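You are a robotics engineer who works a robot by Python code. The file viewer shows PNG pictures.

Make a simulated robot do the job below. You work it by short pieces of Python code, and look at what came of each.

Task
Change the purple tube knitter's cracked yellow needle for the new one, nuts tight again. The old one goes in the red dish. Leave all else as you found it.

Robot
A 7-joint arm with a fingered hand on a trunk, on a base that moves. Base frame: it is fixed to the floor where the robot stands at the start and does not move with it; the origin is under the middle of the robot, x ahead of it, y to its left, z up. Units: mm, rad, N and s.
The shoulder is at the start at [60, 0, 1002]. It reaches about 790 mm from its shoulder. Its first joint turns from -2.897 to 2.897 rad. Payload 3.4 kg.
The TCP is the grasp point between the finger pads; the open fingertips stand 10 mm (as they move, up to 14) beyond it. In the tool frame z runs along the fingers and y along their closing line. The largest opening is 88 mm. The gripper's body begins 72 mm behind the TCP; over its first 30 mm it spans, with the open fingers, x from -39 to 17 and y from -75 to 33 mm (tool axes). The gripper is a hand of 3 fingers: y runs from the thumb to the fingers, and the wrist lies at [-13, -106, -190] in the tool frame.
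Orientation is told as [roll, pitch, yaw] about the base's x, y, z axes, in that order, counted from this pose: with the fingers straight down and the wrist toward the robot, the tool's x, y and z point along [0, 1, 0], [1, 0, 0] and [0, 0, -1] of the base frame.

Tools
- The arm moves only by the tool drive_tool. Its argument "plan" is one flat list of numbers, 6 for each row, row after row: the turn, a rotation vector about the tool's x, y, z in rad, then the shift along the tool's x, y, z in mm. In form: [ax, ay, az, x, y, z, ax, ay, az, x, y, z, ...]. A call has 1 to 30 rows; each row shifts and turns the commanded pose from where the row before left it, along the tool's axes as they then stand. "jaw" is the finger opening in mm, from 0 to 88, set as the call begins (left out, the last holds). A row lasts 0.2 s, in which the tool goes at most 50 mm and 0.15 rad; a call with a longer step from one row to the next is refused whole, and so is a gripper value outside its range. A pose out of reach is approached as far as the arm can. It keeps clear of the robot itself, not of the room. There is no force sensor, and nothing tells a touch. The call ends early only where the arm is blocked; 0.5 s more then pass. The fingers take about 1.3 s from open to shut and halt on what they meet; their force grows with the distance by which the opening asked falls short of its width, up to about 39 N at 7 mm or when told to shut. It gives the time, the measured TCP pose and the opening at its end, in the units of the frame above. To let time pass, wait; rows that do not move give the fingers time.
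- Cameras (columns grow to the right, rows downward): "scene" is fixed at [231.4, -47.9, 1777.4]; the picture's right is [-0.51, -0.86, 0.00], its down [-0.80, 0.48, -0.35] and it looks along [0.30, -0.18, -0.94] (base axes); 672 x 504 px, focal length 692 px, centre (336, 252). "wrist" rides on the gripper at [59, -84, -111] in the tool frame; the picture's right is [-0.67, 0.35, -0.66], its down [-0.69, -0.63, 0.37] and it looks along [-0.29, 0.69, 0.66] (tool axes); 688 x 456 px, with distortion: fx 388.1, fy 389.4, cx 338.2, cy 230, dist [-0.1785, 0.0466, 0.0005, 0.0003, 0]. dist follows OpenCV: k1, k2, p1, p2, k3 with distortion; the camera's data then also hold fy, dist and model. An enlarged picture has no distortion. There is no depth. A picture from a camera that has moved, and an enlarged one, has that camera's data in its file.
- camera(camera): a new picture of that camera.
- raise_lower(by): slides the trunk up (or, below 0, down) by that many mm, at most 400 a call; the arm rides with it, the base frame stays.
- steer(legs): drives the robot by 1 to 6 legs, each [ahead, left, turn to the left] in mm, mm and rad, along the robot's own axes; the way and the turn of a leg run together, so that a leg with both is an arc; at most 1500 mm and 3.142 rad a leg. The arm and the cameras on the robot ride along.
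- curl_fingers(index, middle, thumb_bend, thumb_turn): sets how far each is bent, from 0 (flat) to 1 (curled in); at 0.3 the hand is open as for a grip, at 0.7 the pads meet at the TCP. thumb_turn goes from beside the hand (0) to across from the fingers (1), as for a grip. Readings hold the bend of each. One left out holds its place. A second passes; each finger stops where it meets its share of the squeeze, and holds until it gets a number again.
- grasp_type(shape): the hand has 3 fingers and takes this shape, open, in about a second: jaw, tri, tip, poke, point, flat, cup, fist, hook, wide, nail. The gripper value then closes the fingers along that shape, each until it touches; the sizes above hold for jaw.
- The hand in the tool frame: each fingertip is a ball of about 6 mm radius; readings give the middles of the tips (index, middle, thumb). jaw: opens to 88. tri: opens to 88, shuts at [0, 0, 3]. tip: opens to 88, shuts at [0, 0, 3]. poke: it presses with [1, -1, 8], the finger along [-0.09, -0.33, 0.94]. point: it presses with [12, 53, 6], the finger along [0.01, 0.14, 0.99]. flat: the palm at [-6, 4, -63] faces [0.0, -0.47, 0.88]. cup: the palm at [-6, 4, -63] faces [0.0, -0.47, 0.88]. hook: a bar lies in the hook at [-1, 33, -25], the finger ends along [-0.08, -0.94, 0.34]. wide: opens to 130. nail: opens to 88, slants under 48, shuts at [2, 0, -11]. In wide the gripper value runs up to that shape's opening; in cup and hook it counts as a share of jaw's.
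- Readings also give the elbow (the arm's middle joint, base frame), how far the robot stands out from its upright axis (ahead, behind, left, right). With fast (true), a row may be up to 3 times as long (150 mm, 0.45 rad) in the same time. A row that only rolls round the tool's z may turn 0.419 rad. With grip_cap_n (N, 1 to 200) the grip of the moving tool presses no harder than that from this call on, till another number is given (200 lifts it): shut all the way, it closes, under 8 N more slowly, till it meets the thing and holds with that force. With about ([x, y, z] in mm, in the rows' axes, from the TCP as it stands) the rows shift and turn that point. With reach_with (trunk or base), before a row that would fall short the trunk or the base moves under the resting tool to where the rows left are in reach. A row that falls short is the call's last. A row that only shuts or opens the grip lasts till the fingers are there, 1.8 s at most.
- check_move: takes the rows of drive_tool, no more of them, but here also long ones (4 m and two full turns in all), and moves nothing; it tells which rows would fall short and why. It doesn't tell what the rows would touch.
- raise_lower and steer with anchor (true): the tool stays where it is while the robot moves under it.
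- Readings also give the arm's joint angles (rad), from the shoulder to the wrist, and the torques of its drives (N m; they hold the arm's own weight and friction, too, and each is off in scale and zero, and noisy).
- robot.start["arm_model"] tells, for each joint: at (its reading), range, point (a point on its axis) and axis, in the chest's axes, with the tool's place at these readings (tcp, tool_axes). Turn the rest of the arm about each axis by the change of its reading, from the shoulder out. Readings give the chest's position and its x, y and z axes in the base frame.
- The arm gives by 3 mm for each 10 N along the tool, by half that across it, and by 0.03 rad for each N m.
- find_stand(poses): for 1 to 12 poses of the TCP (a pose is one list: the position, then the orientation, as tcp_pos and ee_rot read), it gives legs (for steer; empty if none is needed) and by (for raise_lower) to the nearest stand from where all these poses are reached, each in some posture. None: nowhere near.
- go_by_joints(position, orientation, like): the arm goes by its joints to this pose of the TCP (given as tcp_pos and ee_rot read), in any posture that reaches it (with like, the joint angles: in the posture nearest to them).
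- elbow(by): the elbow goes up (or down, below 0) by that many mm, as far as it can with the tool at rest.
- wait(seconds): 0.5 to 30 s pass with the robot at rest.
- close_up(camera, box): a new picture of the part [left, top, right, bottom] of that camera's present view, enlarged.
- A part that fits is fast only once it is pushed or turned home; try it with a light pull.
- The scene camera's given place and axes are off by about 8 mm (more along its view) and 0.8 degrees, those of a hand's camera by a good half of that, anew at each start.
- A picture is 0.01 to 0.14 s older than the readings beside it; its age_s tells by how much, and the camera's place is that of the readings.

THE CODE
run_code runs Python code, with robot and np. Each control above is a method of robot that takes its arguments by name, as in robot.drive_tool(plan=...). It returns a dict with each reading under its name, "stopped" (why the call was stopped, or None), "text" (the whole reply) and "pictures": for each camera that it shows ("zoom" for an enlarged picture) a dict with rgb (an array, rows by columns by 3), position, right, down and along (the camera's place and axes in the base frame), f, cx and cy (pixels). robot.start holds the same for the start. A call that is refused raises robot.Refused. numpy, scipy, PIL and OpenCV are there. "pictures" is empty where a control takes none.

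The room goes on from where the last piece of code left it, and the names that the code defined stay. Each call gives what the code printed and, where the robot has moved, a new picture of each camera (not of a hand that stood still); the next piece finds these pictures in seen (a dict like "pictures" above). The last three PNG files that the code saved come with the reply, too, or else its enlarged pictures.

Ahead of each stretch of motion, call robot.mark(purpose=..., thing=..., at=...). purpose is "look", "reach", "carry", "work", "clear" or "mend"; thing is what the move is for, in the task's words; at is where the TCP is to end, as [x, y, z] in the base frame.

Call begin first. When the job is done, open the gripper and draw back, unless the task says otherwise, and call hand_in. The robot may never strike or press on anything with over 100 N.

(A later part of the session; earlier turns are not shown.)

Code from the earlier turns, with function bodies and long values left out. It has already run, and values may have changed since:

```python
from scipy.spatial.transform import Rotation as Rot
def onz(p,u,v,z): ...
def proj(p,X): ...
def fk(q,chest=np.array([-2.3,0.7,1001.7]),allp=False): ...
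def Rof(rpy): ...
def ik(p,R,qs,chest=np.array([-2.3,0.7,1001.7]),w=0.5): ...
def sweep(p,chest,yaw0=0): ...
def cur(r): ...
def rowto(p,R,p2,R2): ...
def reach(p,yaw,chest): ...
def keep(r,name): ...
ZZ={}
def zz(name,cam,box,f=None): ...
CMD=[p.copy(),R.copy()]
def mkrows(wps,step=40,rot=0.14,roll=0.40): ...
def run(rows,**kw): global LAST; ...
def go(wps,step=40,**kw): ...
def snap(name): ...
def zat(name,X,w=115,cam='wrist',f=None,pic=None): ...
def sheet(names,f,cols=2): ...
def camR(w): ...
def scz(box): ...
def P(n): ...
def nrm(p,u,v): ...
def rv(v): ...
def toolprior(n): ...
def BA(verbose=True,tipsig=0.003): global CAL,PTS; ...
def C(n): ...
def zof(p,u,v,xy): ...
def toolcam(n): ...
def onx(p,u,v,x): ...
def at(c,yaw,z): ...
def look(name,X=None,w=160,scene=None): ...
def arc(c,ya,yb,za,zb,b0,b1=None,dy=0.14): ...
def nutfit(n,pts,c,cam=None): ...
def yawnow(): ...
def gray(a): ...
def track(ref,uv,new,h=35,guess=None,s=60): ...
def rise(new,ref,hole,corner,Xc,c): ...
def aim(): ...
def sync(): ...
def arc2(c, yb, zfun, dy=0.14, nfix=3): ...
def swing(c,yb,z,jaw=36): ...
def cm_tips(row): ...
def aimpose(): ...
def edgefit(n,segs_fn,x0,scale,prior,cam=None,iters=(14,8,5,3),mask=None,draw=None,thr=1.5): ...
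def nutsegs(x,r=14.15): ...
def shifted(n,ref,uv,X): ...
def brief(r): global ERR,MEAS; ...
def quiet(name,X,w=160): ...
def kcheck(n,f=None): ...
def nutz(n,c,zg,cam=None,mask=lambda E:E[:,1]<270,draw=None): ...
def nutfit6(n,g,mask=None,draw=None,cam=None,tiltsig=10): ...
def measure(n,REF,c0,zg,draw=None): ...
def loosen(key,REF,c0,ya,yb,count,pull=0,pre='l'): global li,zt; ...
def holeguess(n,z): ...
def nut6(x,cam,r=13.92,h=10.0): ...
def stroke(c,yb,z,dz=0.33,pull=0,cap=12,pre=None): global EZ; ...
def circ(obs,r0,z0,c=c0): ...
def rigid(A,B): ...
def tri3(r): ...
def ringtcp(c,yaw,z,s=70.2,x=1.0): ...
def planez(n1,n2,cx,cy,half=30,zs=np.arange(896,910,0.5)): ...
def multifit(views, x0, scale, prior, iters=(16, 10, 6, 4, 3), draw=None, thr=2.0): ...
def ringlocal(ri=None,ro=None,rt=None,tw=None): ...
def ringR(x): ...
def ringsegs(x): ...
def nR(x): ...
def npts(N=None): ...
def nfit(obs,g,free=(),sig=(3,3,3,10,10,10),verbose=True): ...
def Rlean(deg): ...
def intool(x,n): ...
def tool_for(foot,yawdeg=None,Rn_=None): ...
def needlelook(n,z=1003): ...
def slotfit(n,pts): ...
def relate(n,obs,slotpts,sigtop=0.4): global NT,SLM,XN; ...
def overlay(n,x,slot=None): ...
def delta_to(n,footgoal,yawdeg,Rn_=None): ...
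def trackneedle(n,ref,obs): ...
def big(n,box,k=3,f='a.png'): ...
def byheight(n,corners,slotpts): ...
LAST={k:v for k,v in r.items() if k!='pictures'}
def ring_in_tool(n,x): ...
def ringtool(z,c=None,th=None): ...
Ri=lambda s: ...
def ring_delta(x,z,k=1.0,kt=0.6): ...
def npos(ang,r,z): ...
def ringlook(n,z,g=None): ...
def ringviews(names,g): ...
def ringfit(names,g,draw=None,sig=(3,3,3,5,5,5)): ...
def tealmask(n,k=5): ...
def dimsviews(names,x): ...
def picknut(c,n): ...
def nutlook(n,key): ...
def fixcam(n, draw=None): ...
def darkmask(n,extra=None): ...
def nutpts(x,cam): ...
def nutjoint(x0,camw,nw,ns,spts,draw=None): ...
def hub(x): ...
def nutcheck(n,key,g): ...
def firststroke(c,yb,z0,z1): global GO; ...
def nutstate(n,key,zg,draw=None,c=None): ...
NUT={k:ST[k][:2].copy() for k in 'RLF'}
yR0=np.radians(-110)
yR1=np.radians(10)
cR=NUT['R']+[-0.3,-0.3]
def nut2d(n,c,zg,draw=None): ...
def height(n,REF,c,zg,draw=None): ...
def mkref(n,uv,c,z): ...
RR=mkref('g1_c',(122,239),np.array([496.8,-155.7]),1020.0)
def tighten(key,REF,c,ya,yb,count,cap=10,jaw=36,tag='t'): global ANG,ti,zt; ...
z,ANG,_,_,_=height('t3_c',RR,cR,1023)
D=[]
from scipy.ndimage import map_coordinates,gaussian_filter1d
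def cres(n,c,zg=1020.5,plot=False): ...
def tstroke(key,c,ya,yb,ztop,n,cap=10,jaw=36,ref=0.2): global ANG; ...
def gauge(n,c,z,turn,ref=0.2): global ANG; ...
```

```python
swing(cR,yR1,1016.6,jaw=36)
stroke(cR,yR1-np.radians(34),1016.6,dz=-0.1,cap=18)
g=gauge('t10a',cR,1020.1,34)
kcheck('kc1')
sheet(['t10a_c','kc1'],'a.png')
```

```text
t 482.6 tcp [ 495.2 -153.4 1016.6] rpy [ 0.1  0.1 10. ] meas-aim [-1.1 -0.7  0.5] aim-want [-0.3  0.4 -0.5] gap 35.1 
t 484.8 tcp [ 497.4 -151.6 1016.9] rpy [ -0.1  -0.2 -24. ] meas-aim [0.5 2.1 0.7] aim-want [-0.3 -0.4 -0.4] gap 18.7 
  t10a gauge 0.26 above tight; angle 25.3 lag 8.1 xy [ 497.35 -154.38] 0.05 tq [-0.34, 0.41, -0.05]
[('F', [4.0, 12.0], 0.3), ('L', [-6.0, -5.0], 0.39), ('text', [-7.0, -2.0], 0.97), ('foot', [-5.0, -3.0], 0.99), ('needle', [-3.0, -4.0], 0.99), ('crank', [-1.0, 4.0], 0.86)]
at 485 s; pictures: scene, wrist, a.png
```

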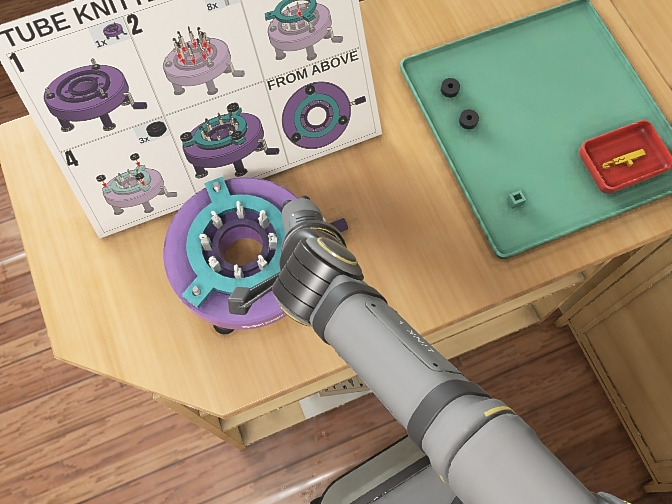

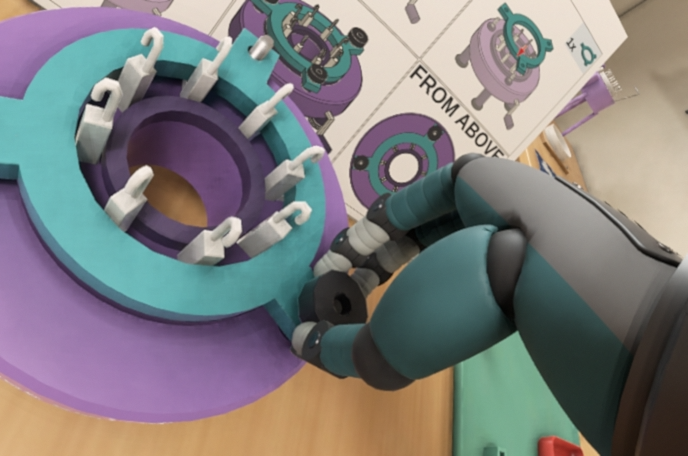

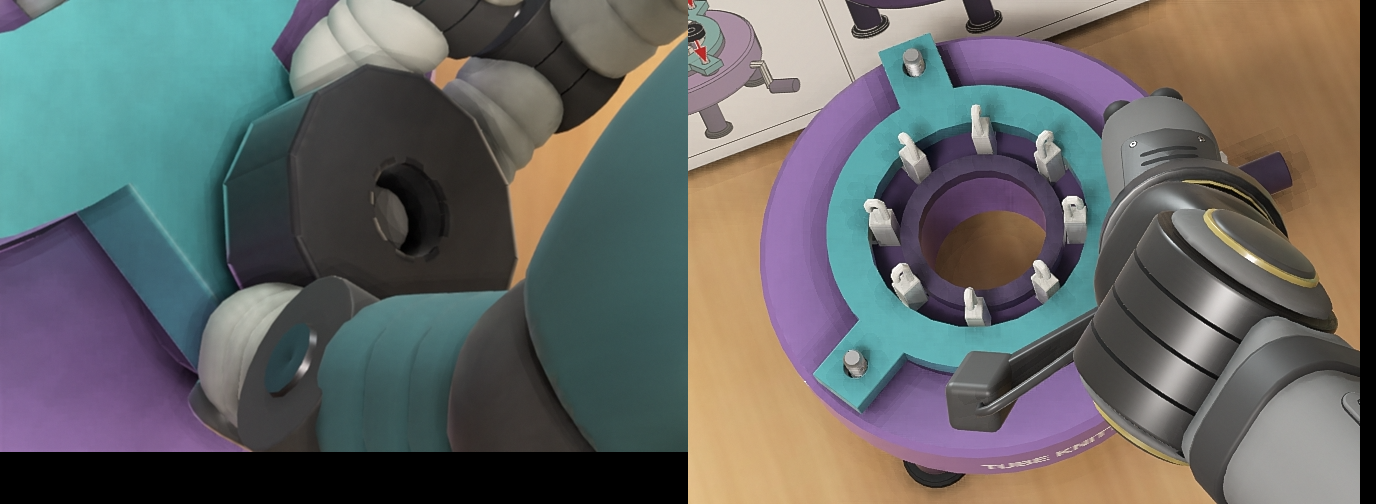

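```python
def curyaw():
    return float(Rot.from_matrix(CMD[1]@Rof([0,0,0]).T).as_rotvec()[2])
def more(c,deg,z,n,**kw):
    y=curyaw()-np.radians(deg)
    rows,_,_=mkrows(arc2(c,y,lambda s:z),rot=0.1499);run(rows,**kw)
    return gauge(n,c,1020.1,deg)
print(np.degrees(curyaw()))
more(cR,25,1016.4,'t10b')
kcheck('kc1')
sheet(['t10a_c','t10b_c'],'a.png')
```

```text
-24.001758290299133
t 486.2 tcp [ 497.7 -153.  1016.5] rpy [  0.1  -0.3 -49. ] meas-aim [-0.2 -0.2 -0.1] aim-want [0.3 0.7 0.2] gap 19.4 
  t10b gauge 0.13 above tight; angle 5.8 lag 5.5 xy [ 496.69 -154.87] 0.12 tq [-0.4, 0.81, -0.07]
[('F', [4.0, 12.0], 0.31), ('L', [-6.0, -5.0], 0.38), ('text', [20.0, -6.0], 0.47), ('foot', [-5.0, -3.0], 0.99), ('needle', [-3.0, -4.0], 0.99), ('crank', [-1.0, 4.0], 0.88)]
at 486 s; pictures: scene, wrist, a.png
```

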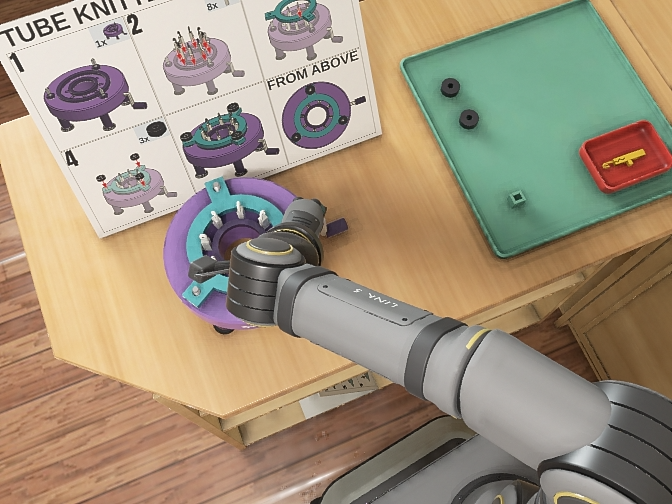

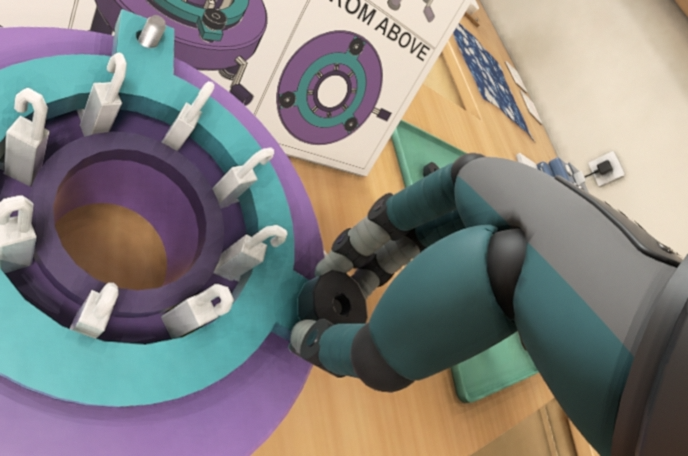

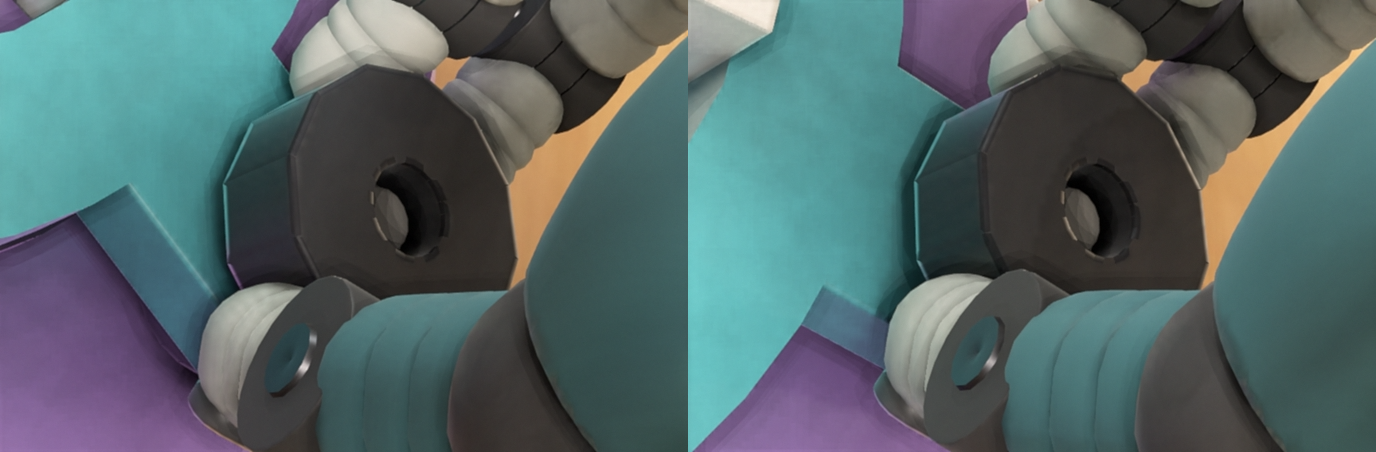

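```python
more(cR,17,1016.4,'t10c')
kcheck('kc1')
sheet(['t10b_c','t10c_c'],'a.png')
```

```text
t 487.4 tcp [ 500.  -153.4 1016.1] rpy [ -0.1  -0.2 -66.2] meas-aim [ 1.9  0.8 -0.3] aim-want [ 0.2 -0.4 -0. ] gap 19.5 
  t10c gauge -0.10 above tight; angle 15.0 lag -3.9 xy [ 497.52 -154.23] 0.1 tq [-0.32, 1.21, -0.06]
[('F', [4.0, 12.0], 0.32), ('L', [-20.0, -12.0], 0.26), ('text', [-7.0, -2.0], 0.97), ('foot', [-5.0, -3.0], 0.99), ('needle', [20.0, -17.0], 0.15), ('crank', [-1.0, 4.0], 0.93)]
at 487 s; pictures: scene, wrist, a.png
```

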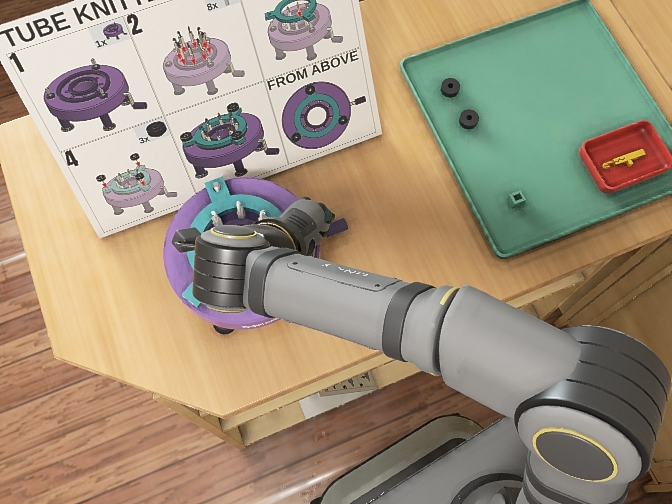

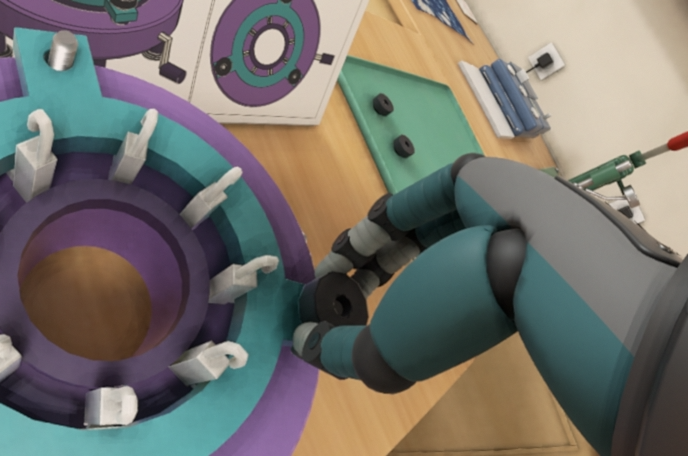

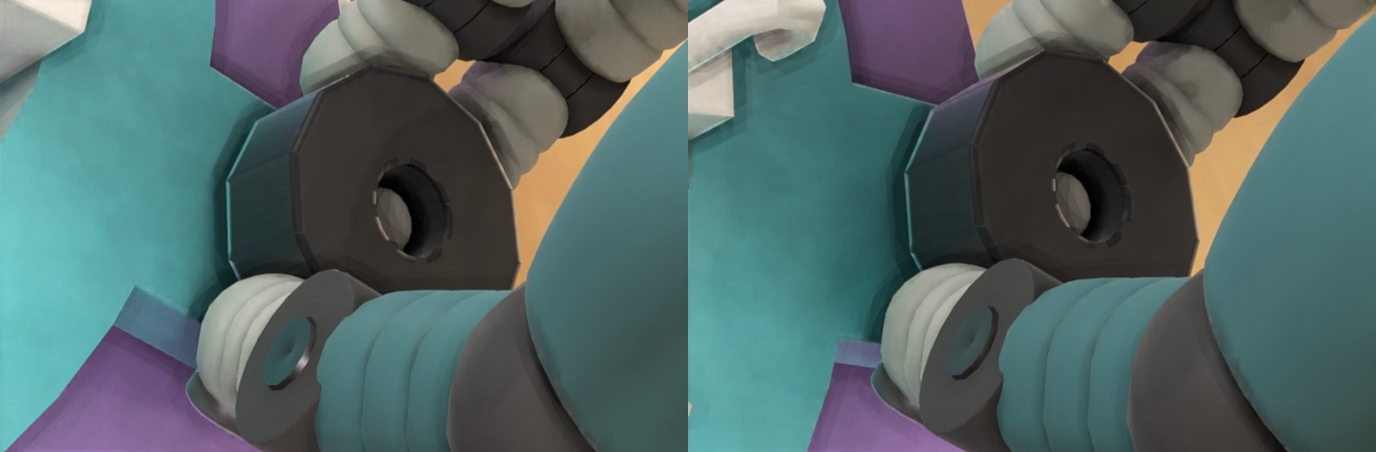

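```python
more(cR,22,1016.4,'t10d')
kcheck('kc1')
sheet(['t10c_c','t10d_c'],'a.png')
```

```text
t 488.8 tcp [ 499.5 -154.5 1016.3] rpy [  0.3  -0.4 -88. ] meas-aim [ 1.6 -0.1  0. ] aim-want [-0.1 -0.1 -0.1] gap 19.5 
  t10d gauge -0.10 above tight; angle 26.5 lag 3.5 xy [ 496.12 -154.46] 0.09 tq [-0.08, 1.07, -0.01]
[('F', [5.0, 12.0], 0.23), ('L', [-6.0, -6.0], 0.36), ('text', [-7.0, -2.0], 0.94), ('foot', [-5.0, -3.0], 0.99), ('needle', [-20.0, -8.0], 0.66), ('crank', [0.0, 5.0], 0.91)]
at 489 s; pictures: scene, wrist, a.png
```

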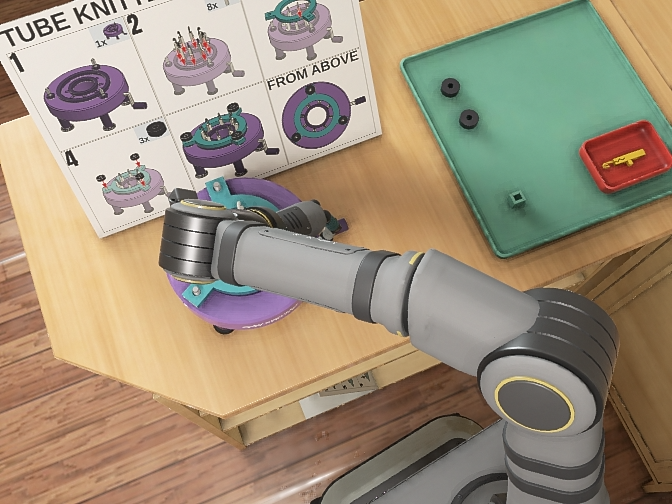

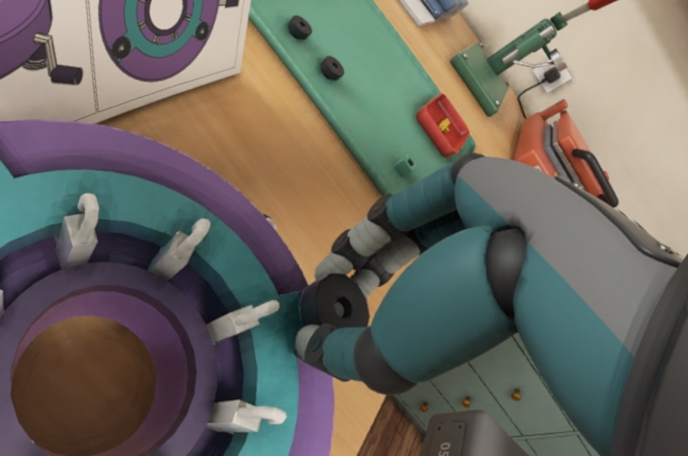

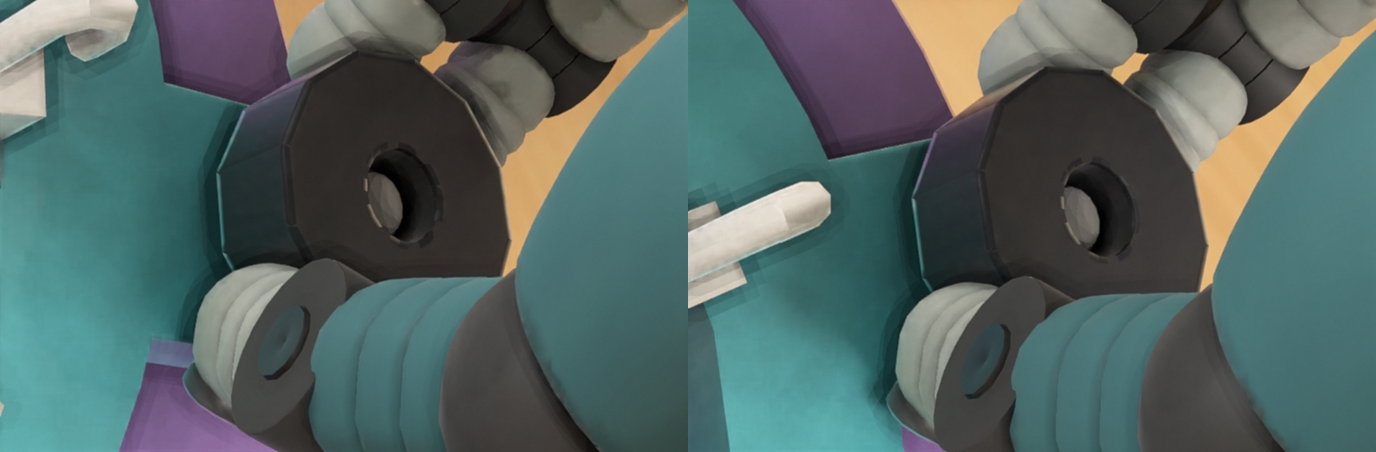

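```python
more(cR,20,1016.4,'t10e')
kcheck('kc1')
sheet(['t10d_c','t10e_c','g1_c','kc1'],'a.png')
```

```text
t 490.0 tcp [ 500.3 -155.9 1015.8] rpy [   0.5   -0.5 -108.1] meas-aim [ 2.2 -1.4 -0.2] aim-want [ 0.1  0.2 -0.4] gap 16.9 
  t10e gauge -0.07 above tight; angle 11.7 lag 5.2 xy [ 497.6  -154.11] 0.05 tq [0.42, 0.95, 0.01]
[('F', [7.0, 14.0], 0.3), ('L', [-6.0, -5.0], 0.39), ('text', [-7.0, -2.0], 0.94), ('foot', [-5.0, -3.0], 0.99), ('needle', [-20.0, -6.0], 0.53), ('crank', [14.0, -9.0], 0.61)]
at 490 s; pictures: scene, wrist, a.png
```

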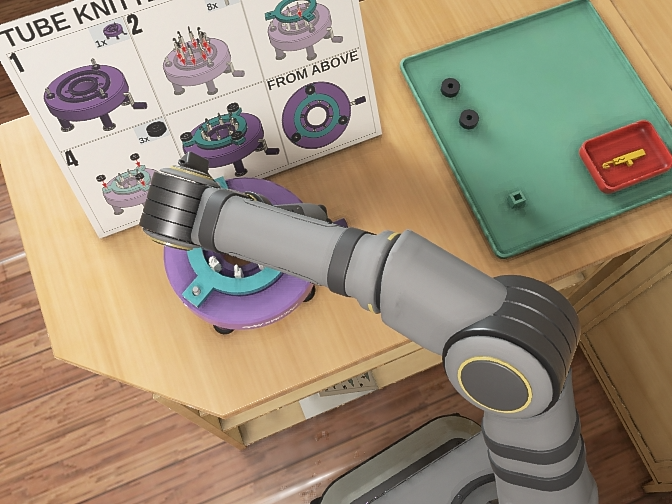

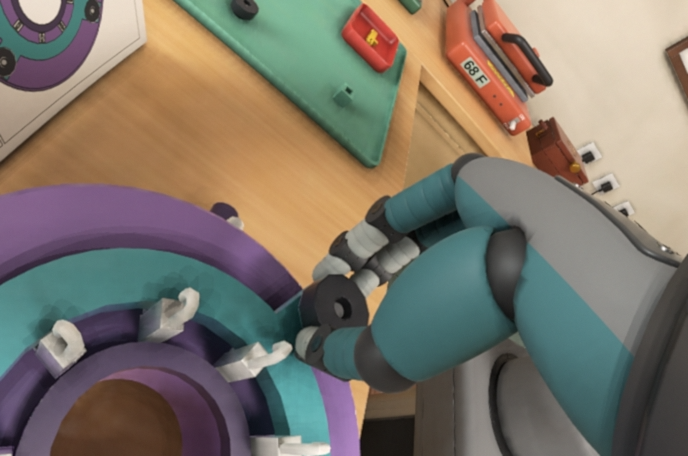

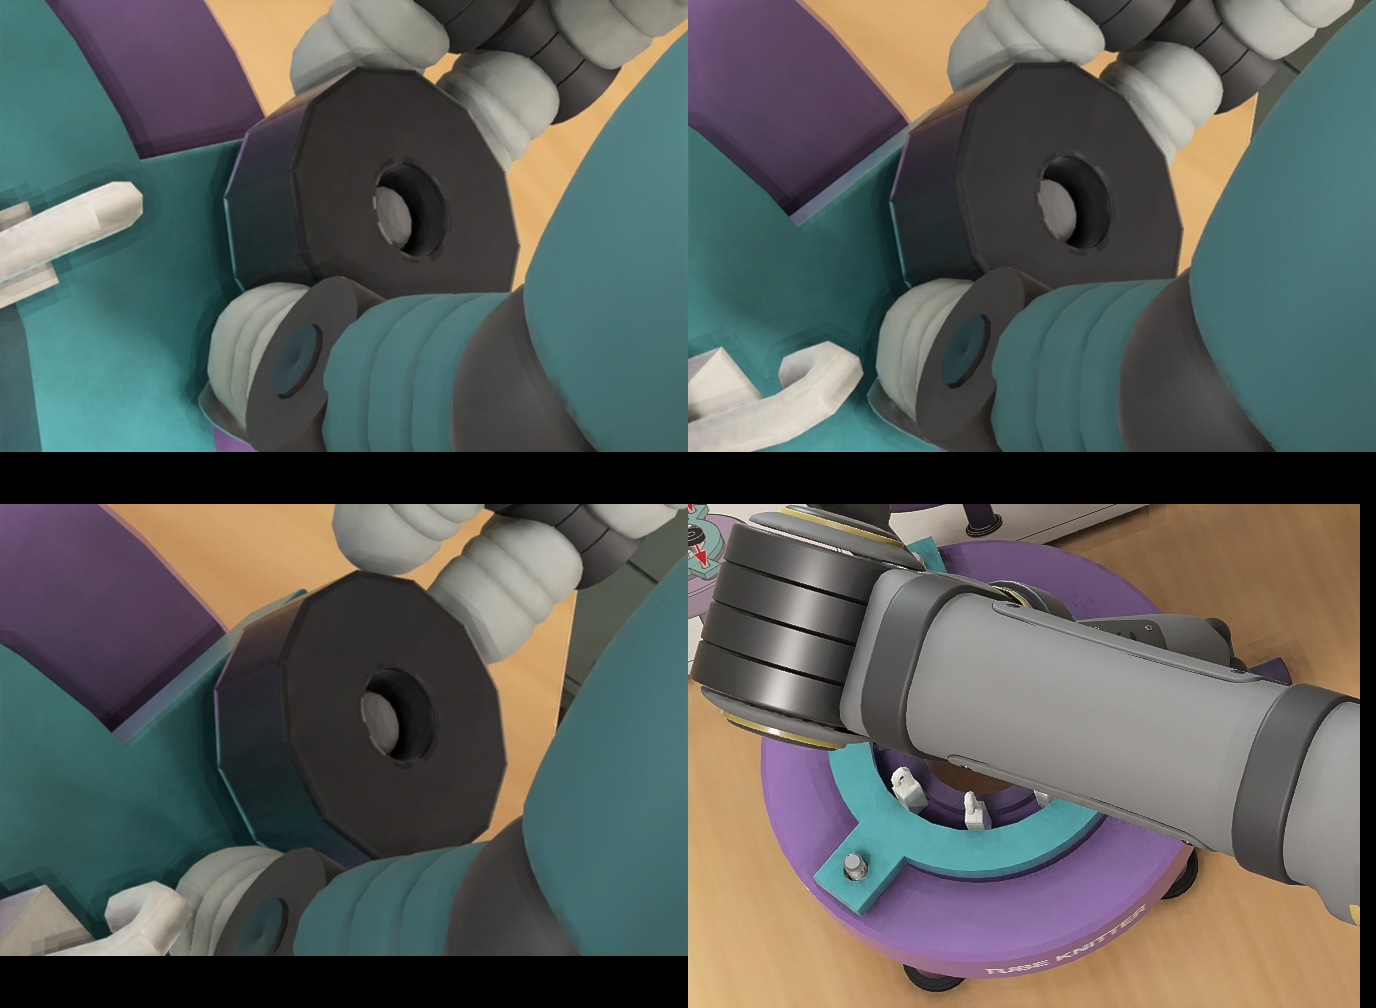

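```python
swing(cR,np.radians(-38),1016.6,jaw=36)
stroke(cR,np.radians(-63),1016.5,dz=0,cap=20)
g=gauge('t11a',cR,1020.0,25)
kcheck('kc1');print(LAST['fingertips'],LAST['elbow'])
sheet(['t11a_c','kc1'],'a.png')
```

```text
t 493.4 tcp [ 496.4 -153.4 1017.5] rpy [ -0.1  -0.2 -37.9] meas-aim [-0.9 -0.4  1. ] aim-want [-0.3  0.3 -0.1] gap 37.0 
t 495.8 tcp [ 497.2 -153.1 1017.3] rpy [ -0.   -0.3 -62.5] meas-aim [-0.9  0.9  0.3] aim-want [ 0.3 -0.2  0.5] gap 18.1 
  t11a gauge -0.23 above tight; angle 26.9 lag 10.2 xy [ 496.28 -154.11] 0.04 tq [0.02, -0.05, 0.11]
[('F', [5.0, 11.0], 0.29), ('L', [-6.0, -6.0], 0.36), ('text', [-8.0, -1.0], 0.94), ('foot', [-5.0, -3.0], 0.99), ('needle', [-10.0, -20.0], 0.6), ('crank', [0.0, 5.0], 0.91)]
[[5.3, 15.1, 3.3], [-9.4, 14.8, 3.0], [-3.8, -16.1, 1.8]] [182.9, -220.2, 1296.2]
at 496 s; pictures: scene, wrist, a.png
```

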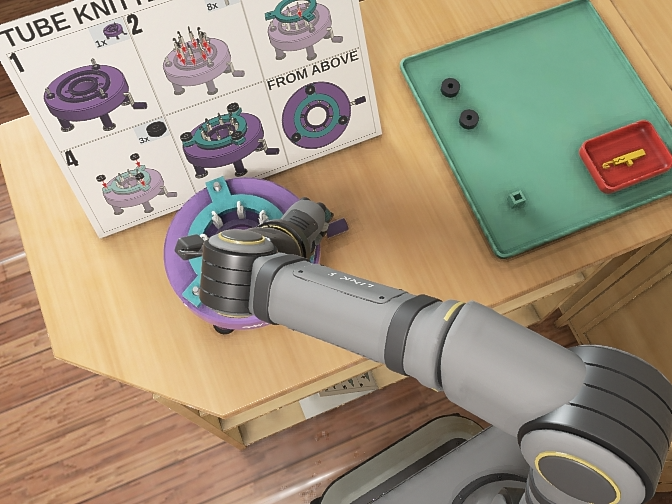

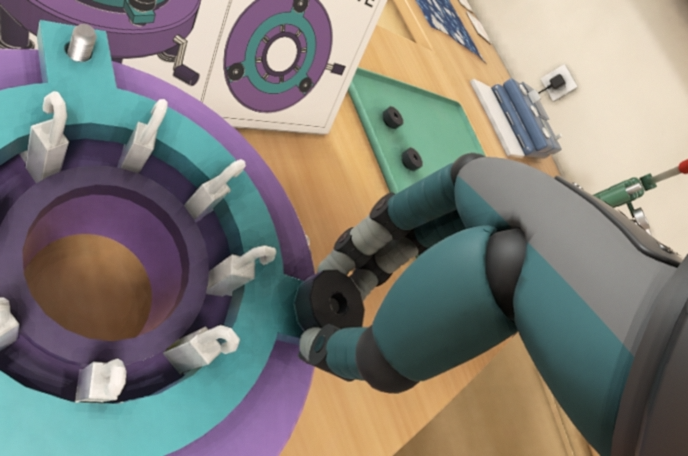

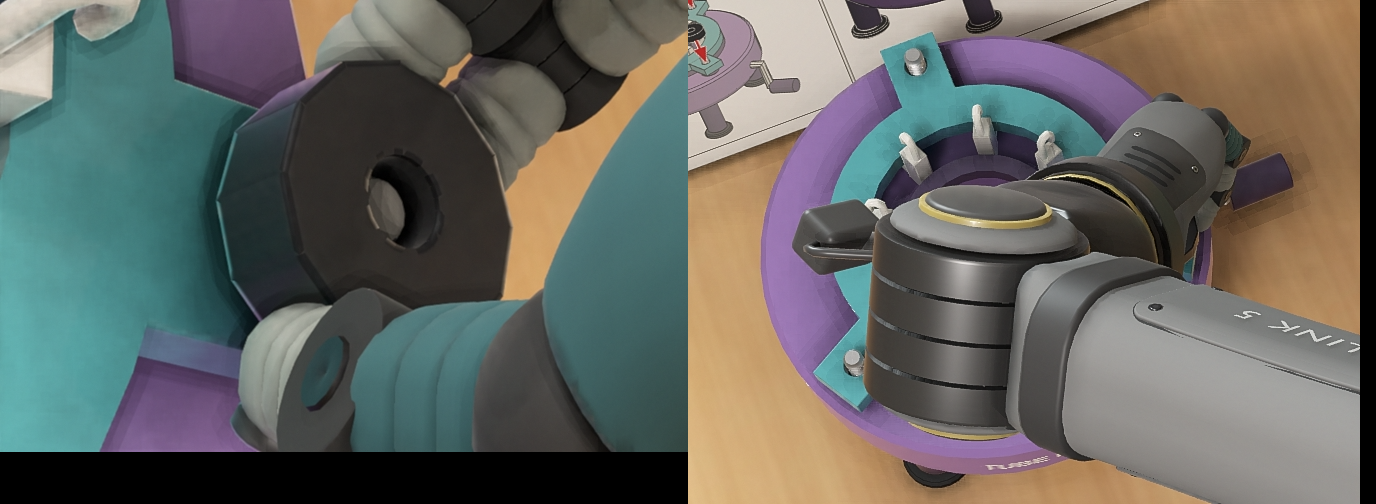

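```python
more(cR,10,1016.5,'t11b')
kcheck('kc1');print(LAST['fingertips'],LAST['elbow'])
sheet(['t11a_c','t11b_c'],'a.png')
```

```text
t 496.7 tcp [ 496.1 -153.2 1017.6] rpy [  0.   -0.2 -72.5] meas-aim [-1.9  0.6  1. ] aim-want [-0.1  0.3 -0.1] gap 18.1 
  t11b gauge -0.03 above tight; angle 18.6 lag 1.7 xy [ 495.32 -154.2 ] 0.11 tq [-0.37, -0.12, 0.25]
[('F', [5.0, 12.0], 0.29), ('L', [-20.0, 20.0], 0.25), ('text', [-7.0, -2.0], 0.95), ('foot', [-6.0, -3.0], 0.99), ('needle', [20.0, 16.0], 0.09), ('crank', [1.0, 4.0], 0.91)]
[[5.3, 15.1, 3.3], [-9.4, 14.8, 3.0], [-2.2, -16.4, 1.6]] [202.7, -221.1, 1291.9]
at 497 s; pictures: scene, wrist, a.png
```

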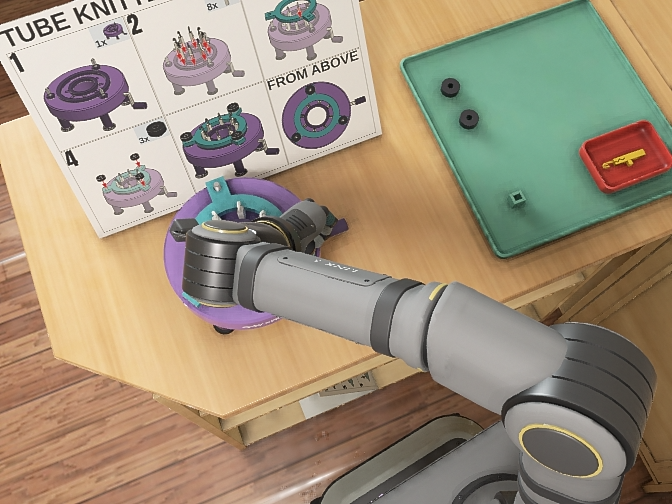

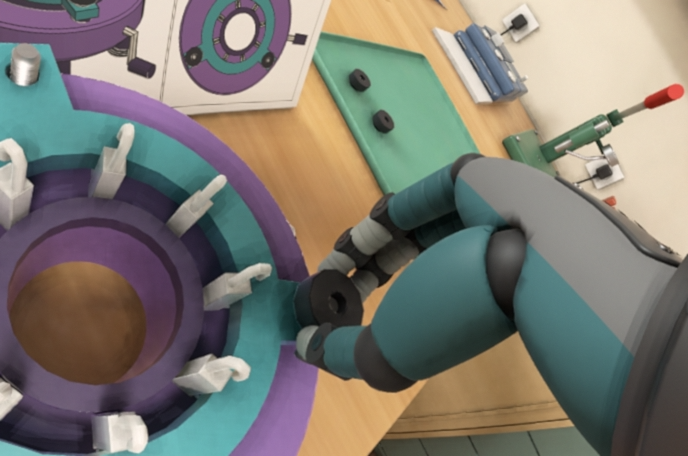

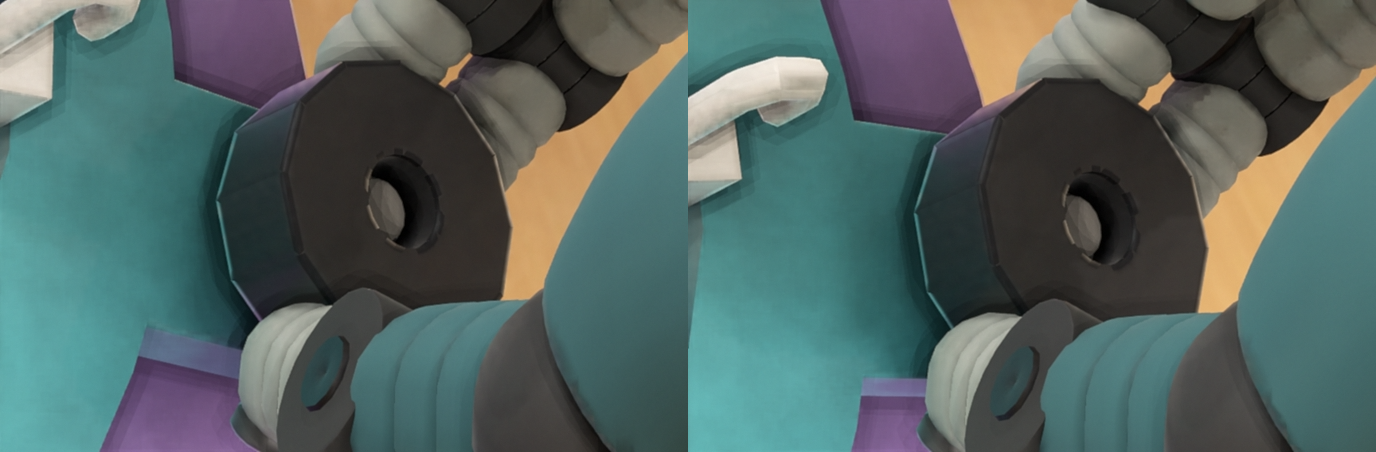

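```python
more(cR,17,1016.4,'t11c')
kcheck('kc1');print(LAST['fingertips'],LAST['elbow'])
sheet(['t11b_c','t11c_c'],'a.png')
```

```text
t 497.8 tcp [ 496.8 -154.6 1017.1] rpy [  0.1  -0.1 -89.3] meas-aim [-1.3 -0.2  0.6] aim-want [ 0.1 -0.2  0.1] gap 18.1 
  t11c gauge -0.30 above tight; angle 29.5 lag -2.1 xy [ 496.47 -154.62] 0.04 tq [-0.49, 0.11, 0.32]
[('F', [5.0, 12.0], 0.23), ('L', [-6.0, -5.0], 0.38), ('text', [-7.0, -2.0], 0.95), ('foot', [-6.0, -3.0], 0.99), ('needle', [-20.0, -10.0], 0.65), ('crank', [0.0, 5.0], 0.92)]
[[5.3, 15.1, 3.3], [-9.3, 14.2, 2.9], [-1.3, -16.9, 2.6]] [231.8, -223.3, 1273.1]
at 498 s; pictures: scene, wrist, a.png
```

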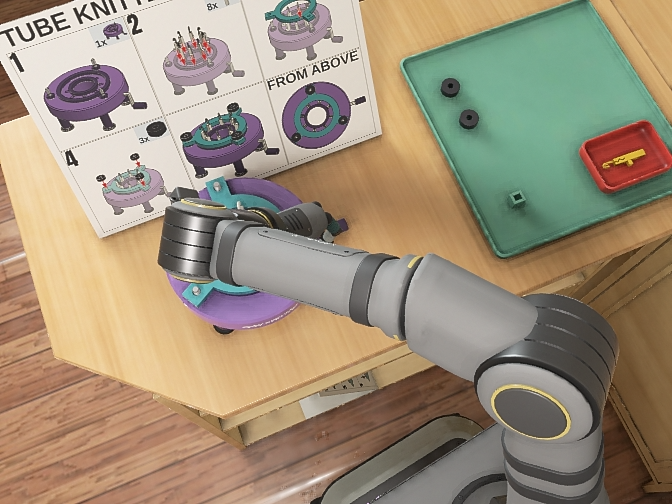

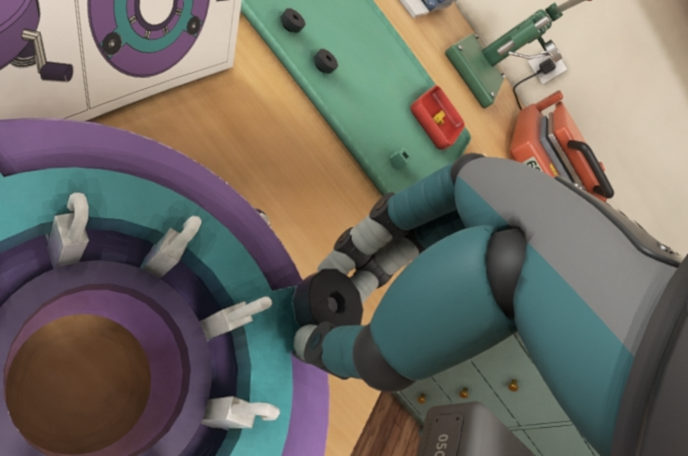

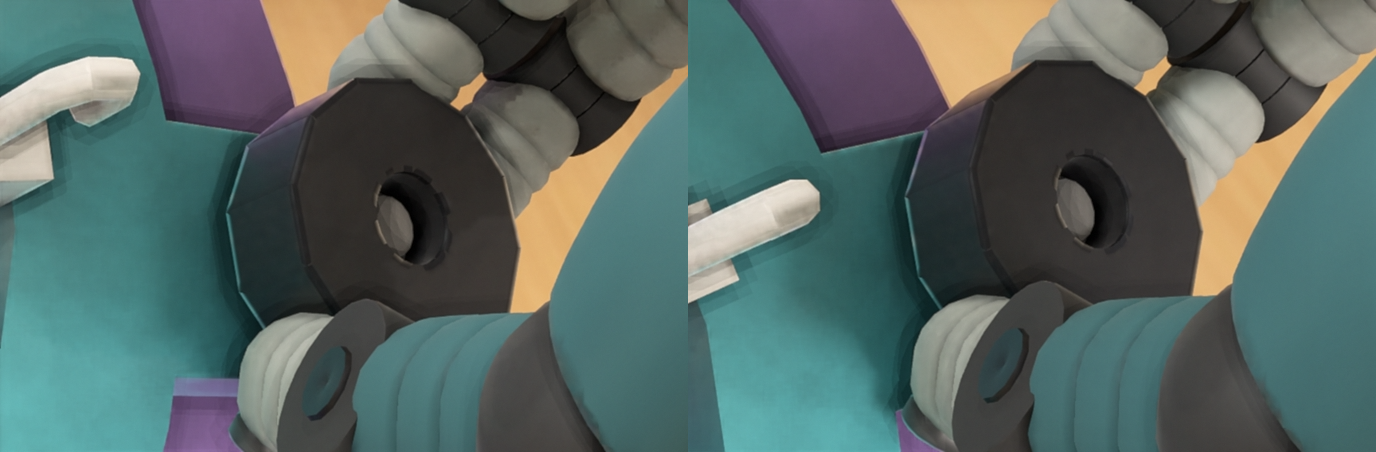

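```python
for n,k in [('g1_c','R'),('l1_c','L'),('f1_c','F')]:
    try:
        print(n,np.round(cres(n,NUT[k],1020.0)[:5],2),nut2d(n,NUT[k],1020.0)[1:],ZZ[n][2]['joint torques'])
    except Exception as e: print(n,e)
for n in ['t9_c','t10a_c','t10b_c','t10c_c','t10d_c','t10e_c','t11a_c','t11b_c','t11c_c']:
    print(n,np.round(cres(n,cR,1020.0)[:5],2),ZZ[n][2]['joint torques'])
more(cR,20,1016.3,'t11d')
kcheck('kc1');print(LAST['fingertips'],LAST['elbow'])
sheet(['t11c_c','t11d_c','g1_c','l1_c'],'a.png')
```

```text
g1_c [ 2.   33.5   4.19  0.27  7.51] (np.float64(29.531685604241016), array([ 496.83, -156.03]), np.float64(0.09)) [0.08, 11.68, -4.0, -3.76, -0.32, -0.01, 0.04]
l1_c [15.25 38.75  3.11  2.02  7.55] (np.float64(22.862446657451645), array([512.96, -21.66]), np.float64(0.16)) [-0.16, -8.17, 0.54, -5.87, -0.3, -0.17, 0.07]
f1_c [-0.25 31.25  4.24 -0.03  7.42] (np.float64(27.884912969906914), array([ 621.81, -103.07]), np.float64(0.01)) [0.53, -16.57, -0.27, -5.67, -0.34, -0.09, 0.06]
t9_c [ 2.5  35.25  4.3   0.33  7.61] [-0.15, 11.51, -3.94, -5.74, -0.45, -0.27, 0.07]
t10a_c [ 3.5  35.75  4.24  0.46  7.61] [1.24, -2.13, -1.22, -5.26, -0.34, 0.41, -0.05]
t10b_c [ 3.   36.25  4.36  0.39  7.63] [0.63, -4.24, -0.15, -4.7, -0.4, 0.81, -0.07]
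t10c_c [ 1.   34.25  4.35  0.13  7.65] [0.97, -7.55, 0.25, -4.46, -0.32, 1.21, -0.06]
t10d_c [ 0.75 34.    4.35  0.1   7.64] [0.33, -10.56, 1.71, -4.98, -0.08, 1.07, -0.01]
t10e_c [ 1.   32.75  4.18  0.13  7.6 ] [-0.33, -12.4, 2.07, -4.03, 0.42, 0.95, 0.01]
t11a_c [-0.25 34.5   4.59 -0.03  7.57] [-0.44, -6.82, 1.85, -5.62, 0.02, -0.05, 0.11]
t11b_c [ 1.25 35.75  4.61  0.17  7.48] [-0.25, -7.72, 1.3, -6.37, -0.37, -0.12, 0.25]
t11c_c [-0.5  34.75  4.66 -0.07  7.56] [0.53, -9.7, 1.06, -5.91, -0.49, 0.11, 0.32]
t 498.9 tcp [ 499.1 -155.2 1016.4] rpy [   0.3   -0.1 -109.7] meas-aim [ 1.9 -0.7  0.1] aim-want [-0.7  0.2 -0. ] gap 17.6 
  t11d gauge -0.33 above tight; angle 18.6 lag 9.1 xy [ 496.99 -153.43] 0.09 tq [0.49, 0.81, 0.1]
[('F', [7.0, 4.0], 0.3), ('L', [-6.0, -5.0], 0.4), ('text', [-8.0, -1.0], 0.97), ('foot', [-6.0, -3.0], 0.99), ('needle', [-20.0, -17.0], 0.53), ('crank', [20.0, -16.0], 0.51)]
[[5.6, 13.5, 3.5], [-9.0, 15.4, 3.1], [6.4, -15.7, 2.2]] [261.5, -215.1, 1252.5]
at 499 s; pictures: scene, wrist, a.png
```

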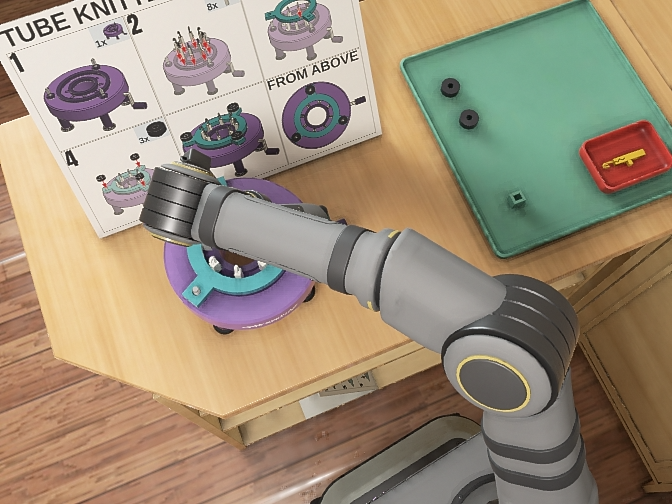

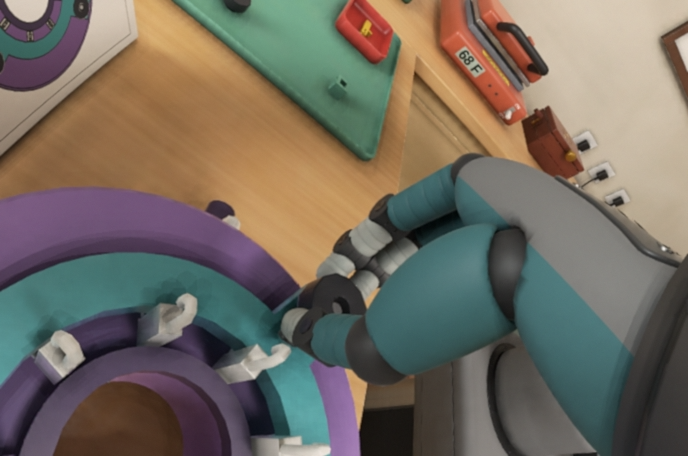

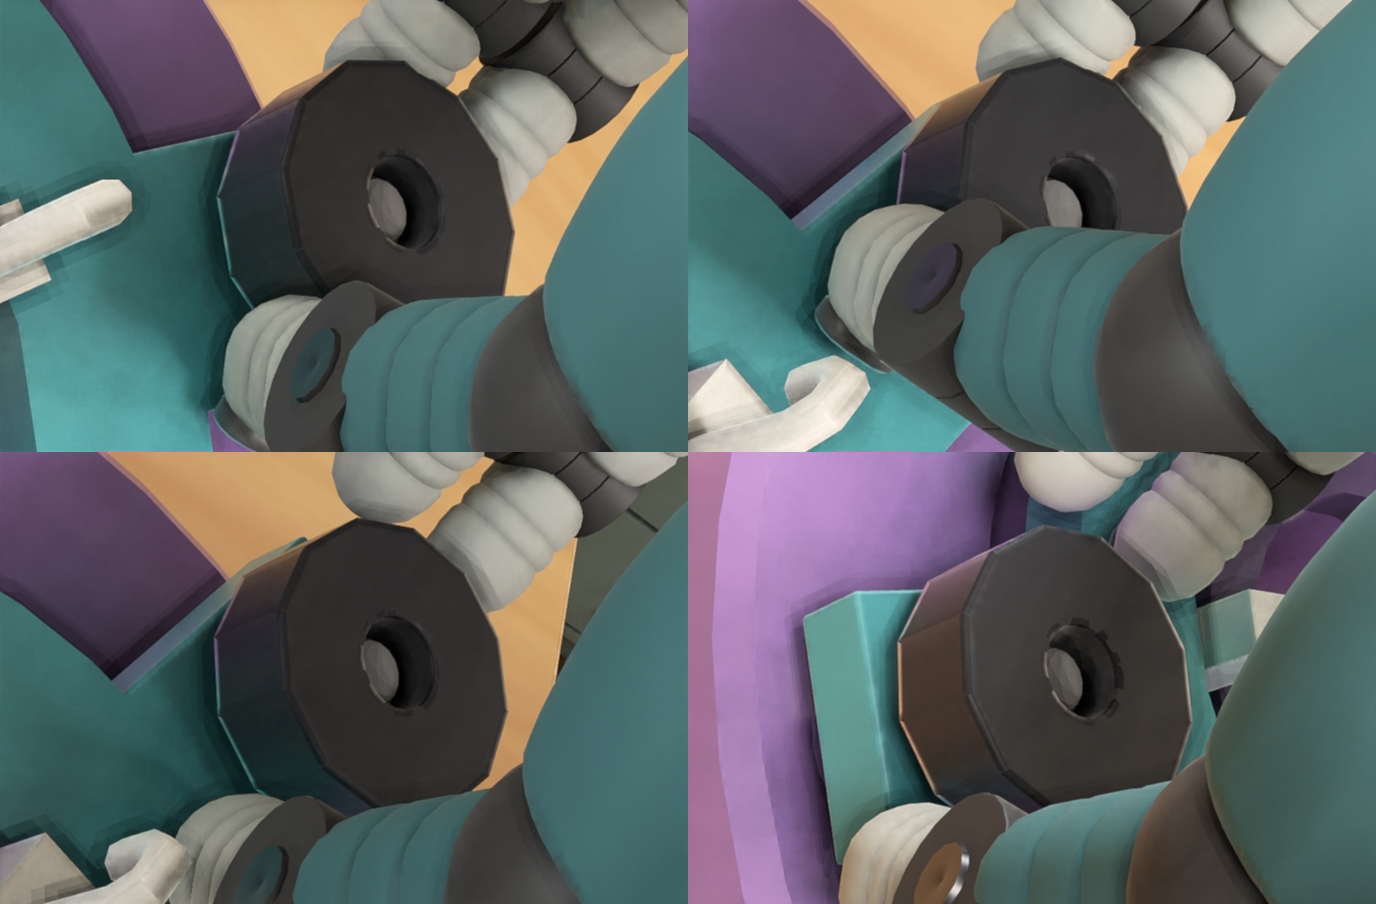

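```python
swing(cR,np.radians(5),1016.4,jaw=36)
gauge('t12o',cR,1019.9,0)
stroke(cR,np.radians(-19),1016.3,dz=0,cap=22)
g=gauge('t12a',cR,1019.9,24)
kcheck('kc1');print(LAST['fingertips'],LAST['elbow'])
sheet(['t12o_c','t12a_c','kc1'],'a.png')
```

```text
t 503.4 tcp [ 497.2 -153.2 1015.2] rpy [-0.1 -0.   5.3] meas-aim [-0.1 -0.5 -0.6] aim-want [ 0.5  0.4 -0.6] gap 36.6 
  t12o gauge -0.07 above tight; angle 17.5 lag -1.1 xy [ 496.17 -154.09] 0.15 tq [0.09, -0.25, -0.04]
t 505.4 tcp [ 496.5 -152.1 1015.6] rpy [ -0.1   0.1 -18.6] meas-aim [-0.7  1.3 -1.2] aim-want [ 0.1 -0.2  0.5] gap 17.7 
  t12a gauge -0.07 above tight; angle 18.0 lag -5.4 xy [ 496.19 -153.98] 0.12 tq [-0.49, 0.13, 0.14]
[('F', [6.0, 11.0], 0.29), ('L', [-6.0, -5.0], 0.41), ('text', [-8.0, -1.0], 0.84), ('foot', [-6.0, -3.0], 0.99), ('needle', [-2.0, -4.0], 0.99), ('crank', [2.0, 5.0], 0.79)]
[[7.1, 13.8, 2.6], [-9.6, 15.1, 2.6], [-5.9, -16.2, 2.3]] [104.1, -170.7, 1315.1]
at 505 s; pictures: scene, wrist, a.png
```

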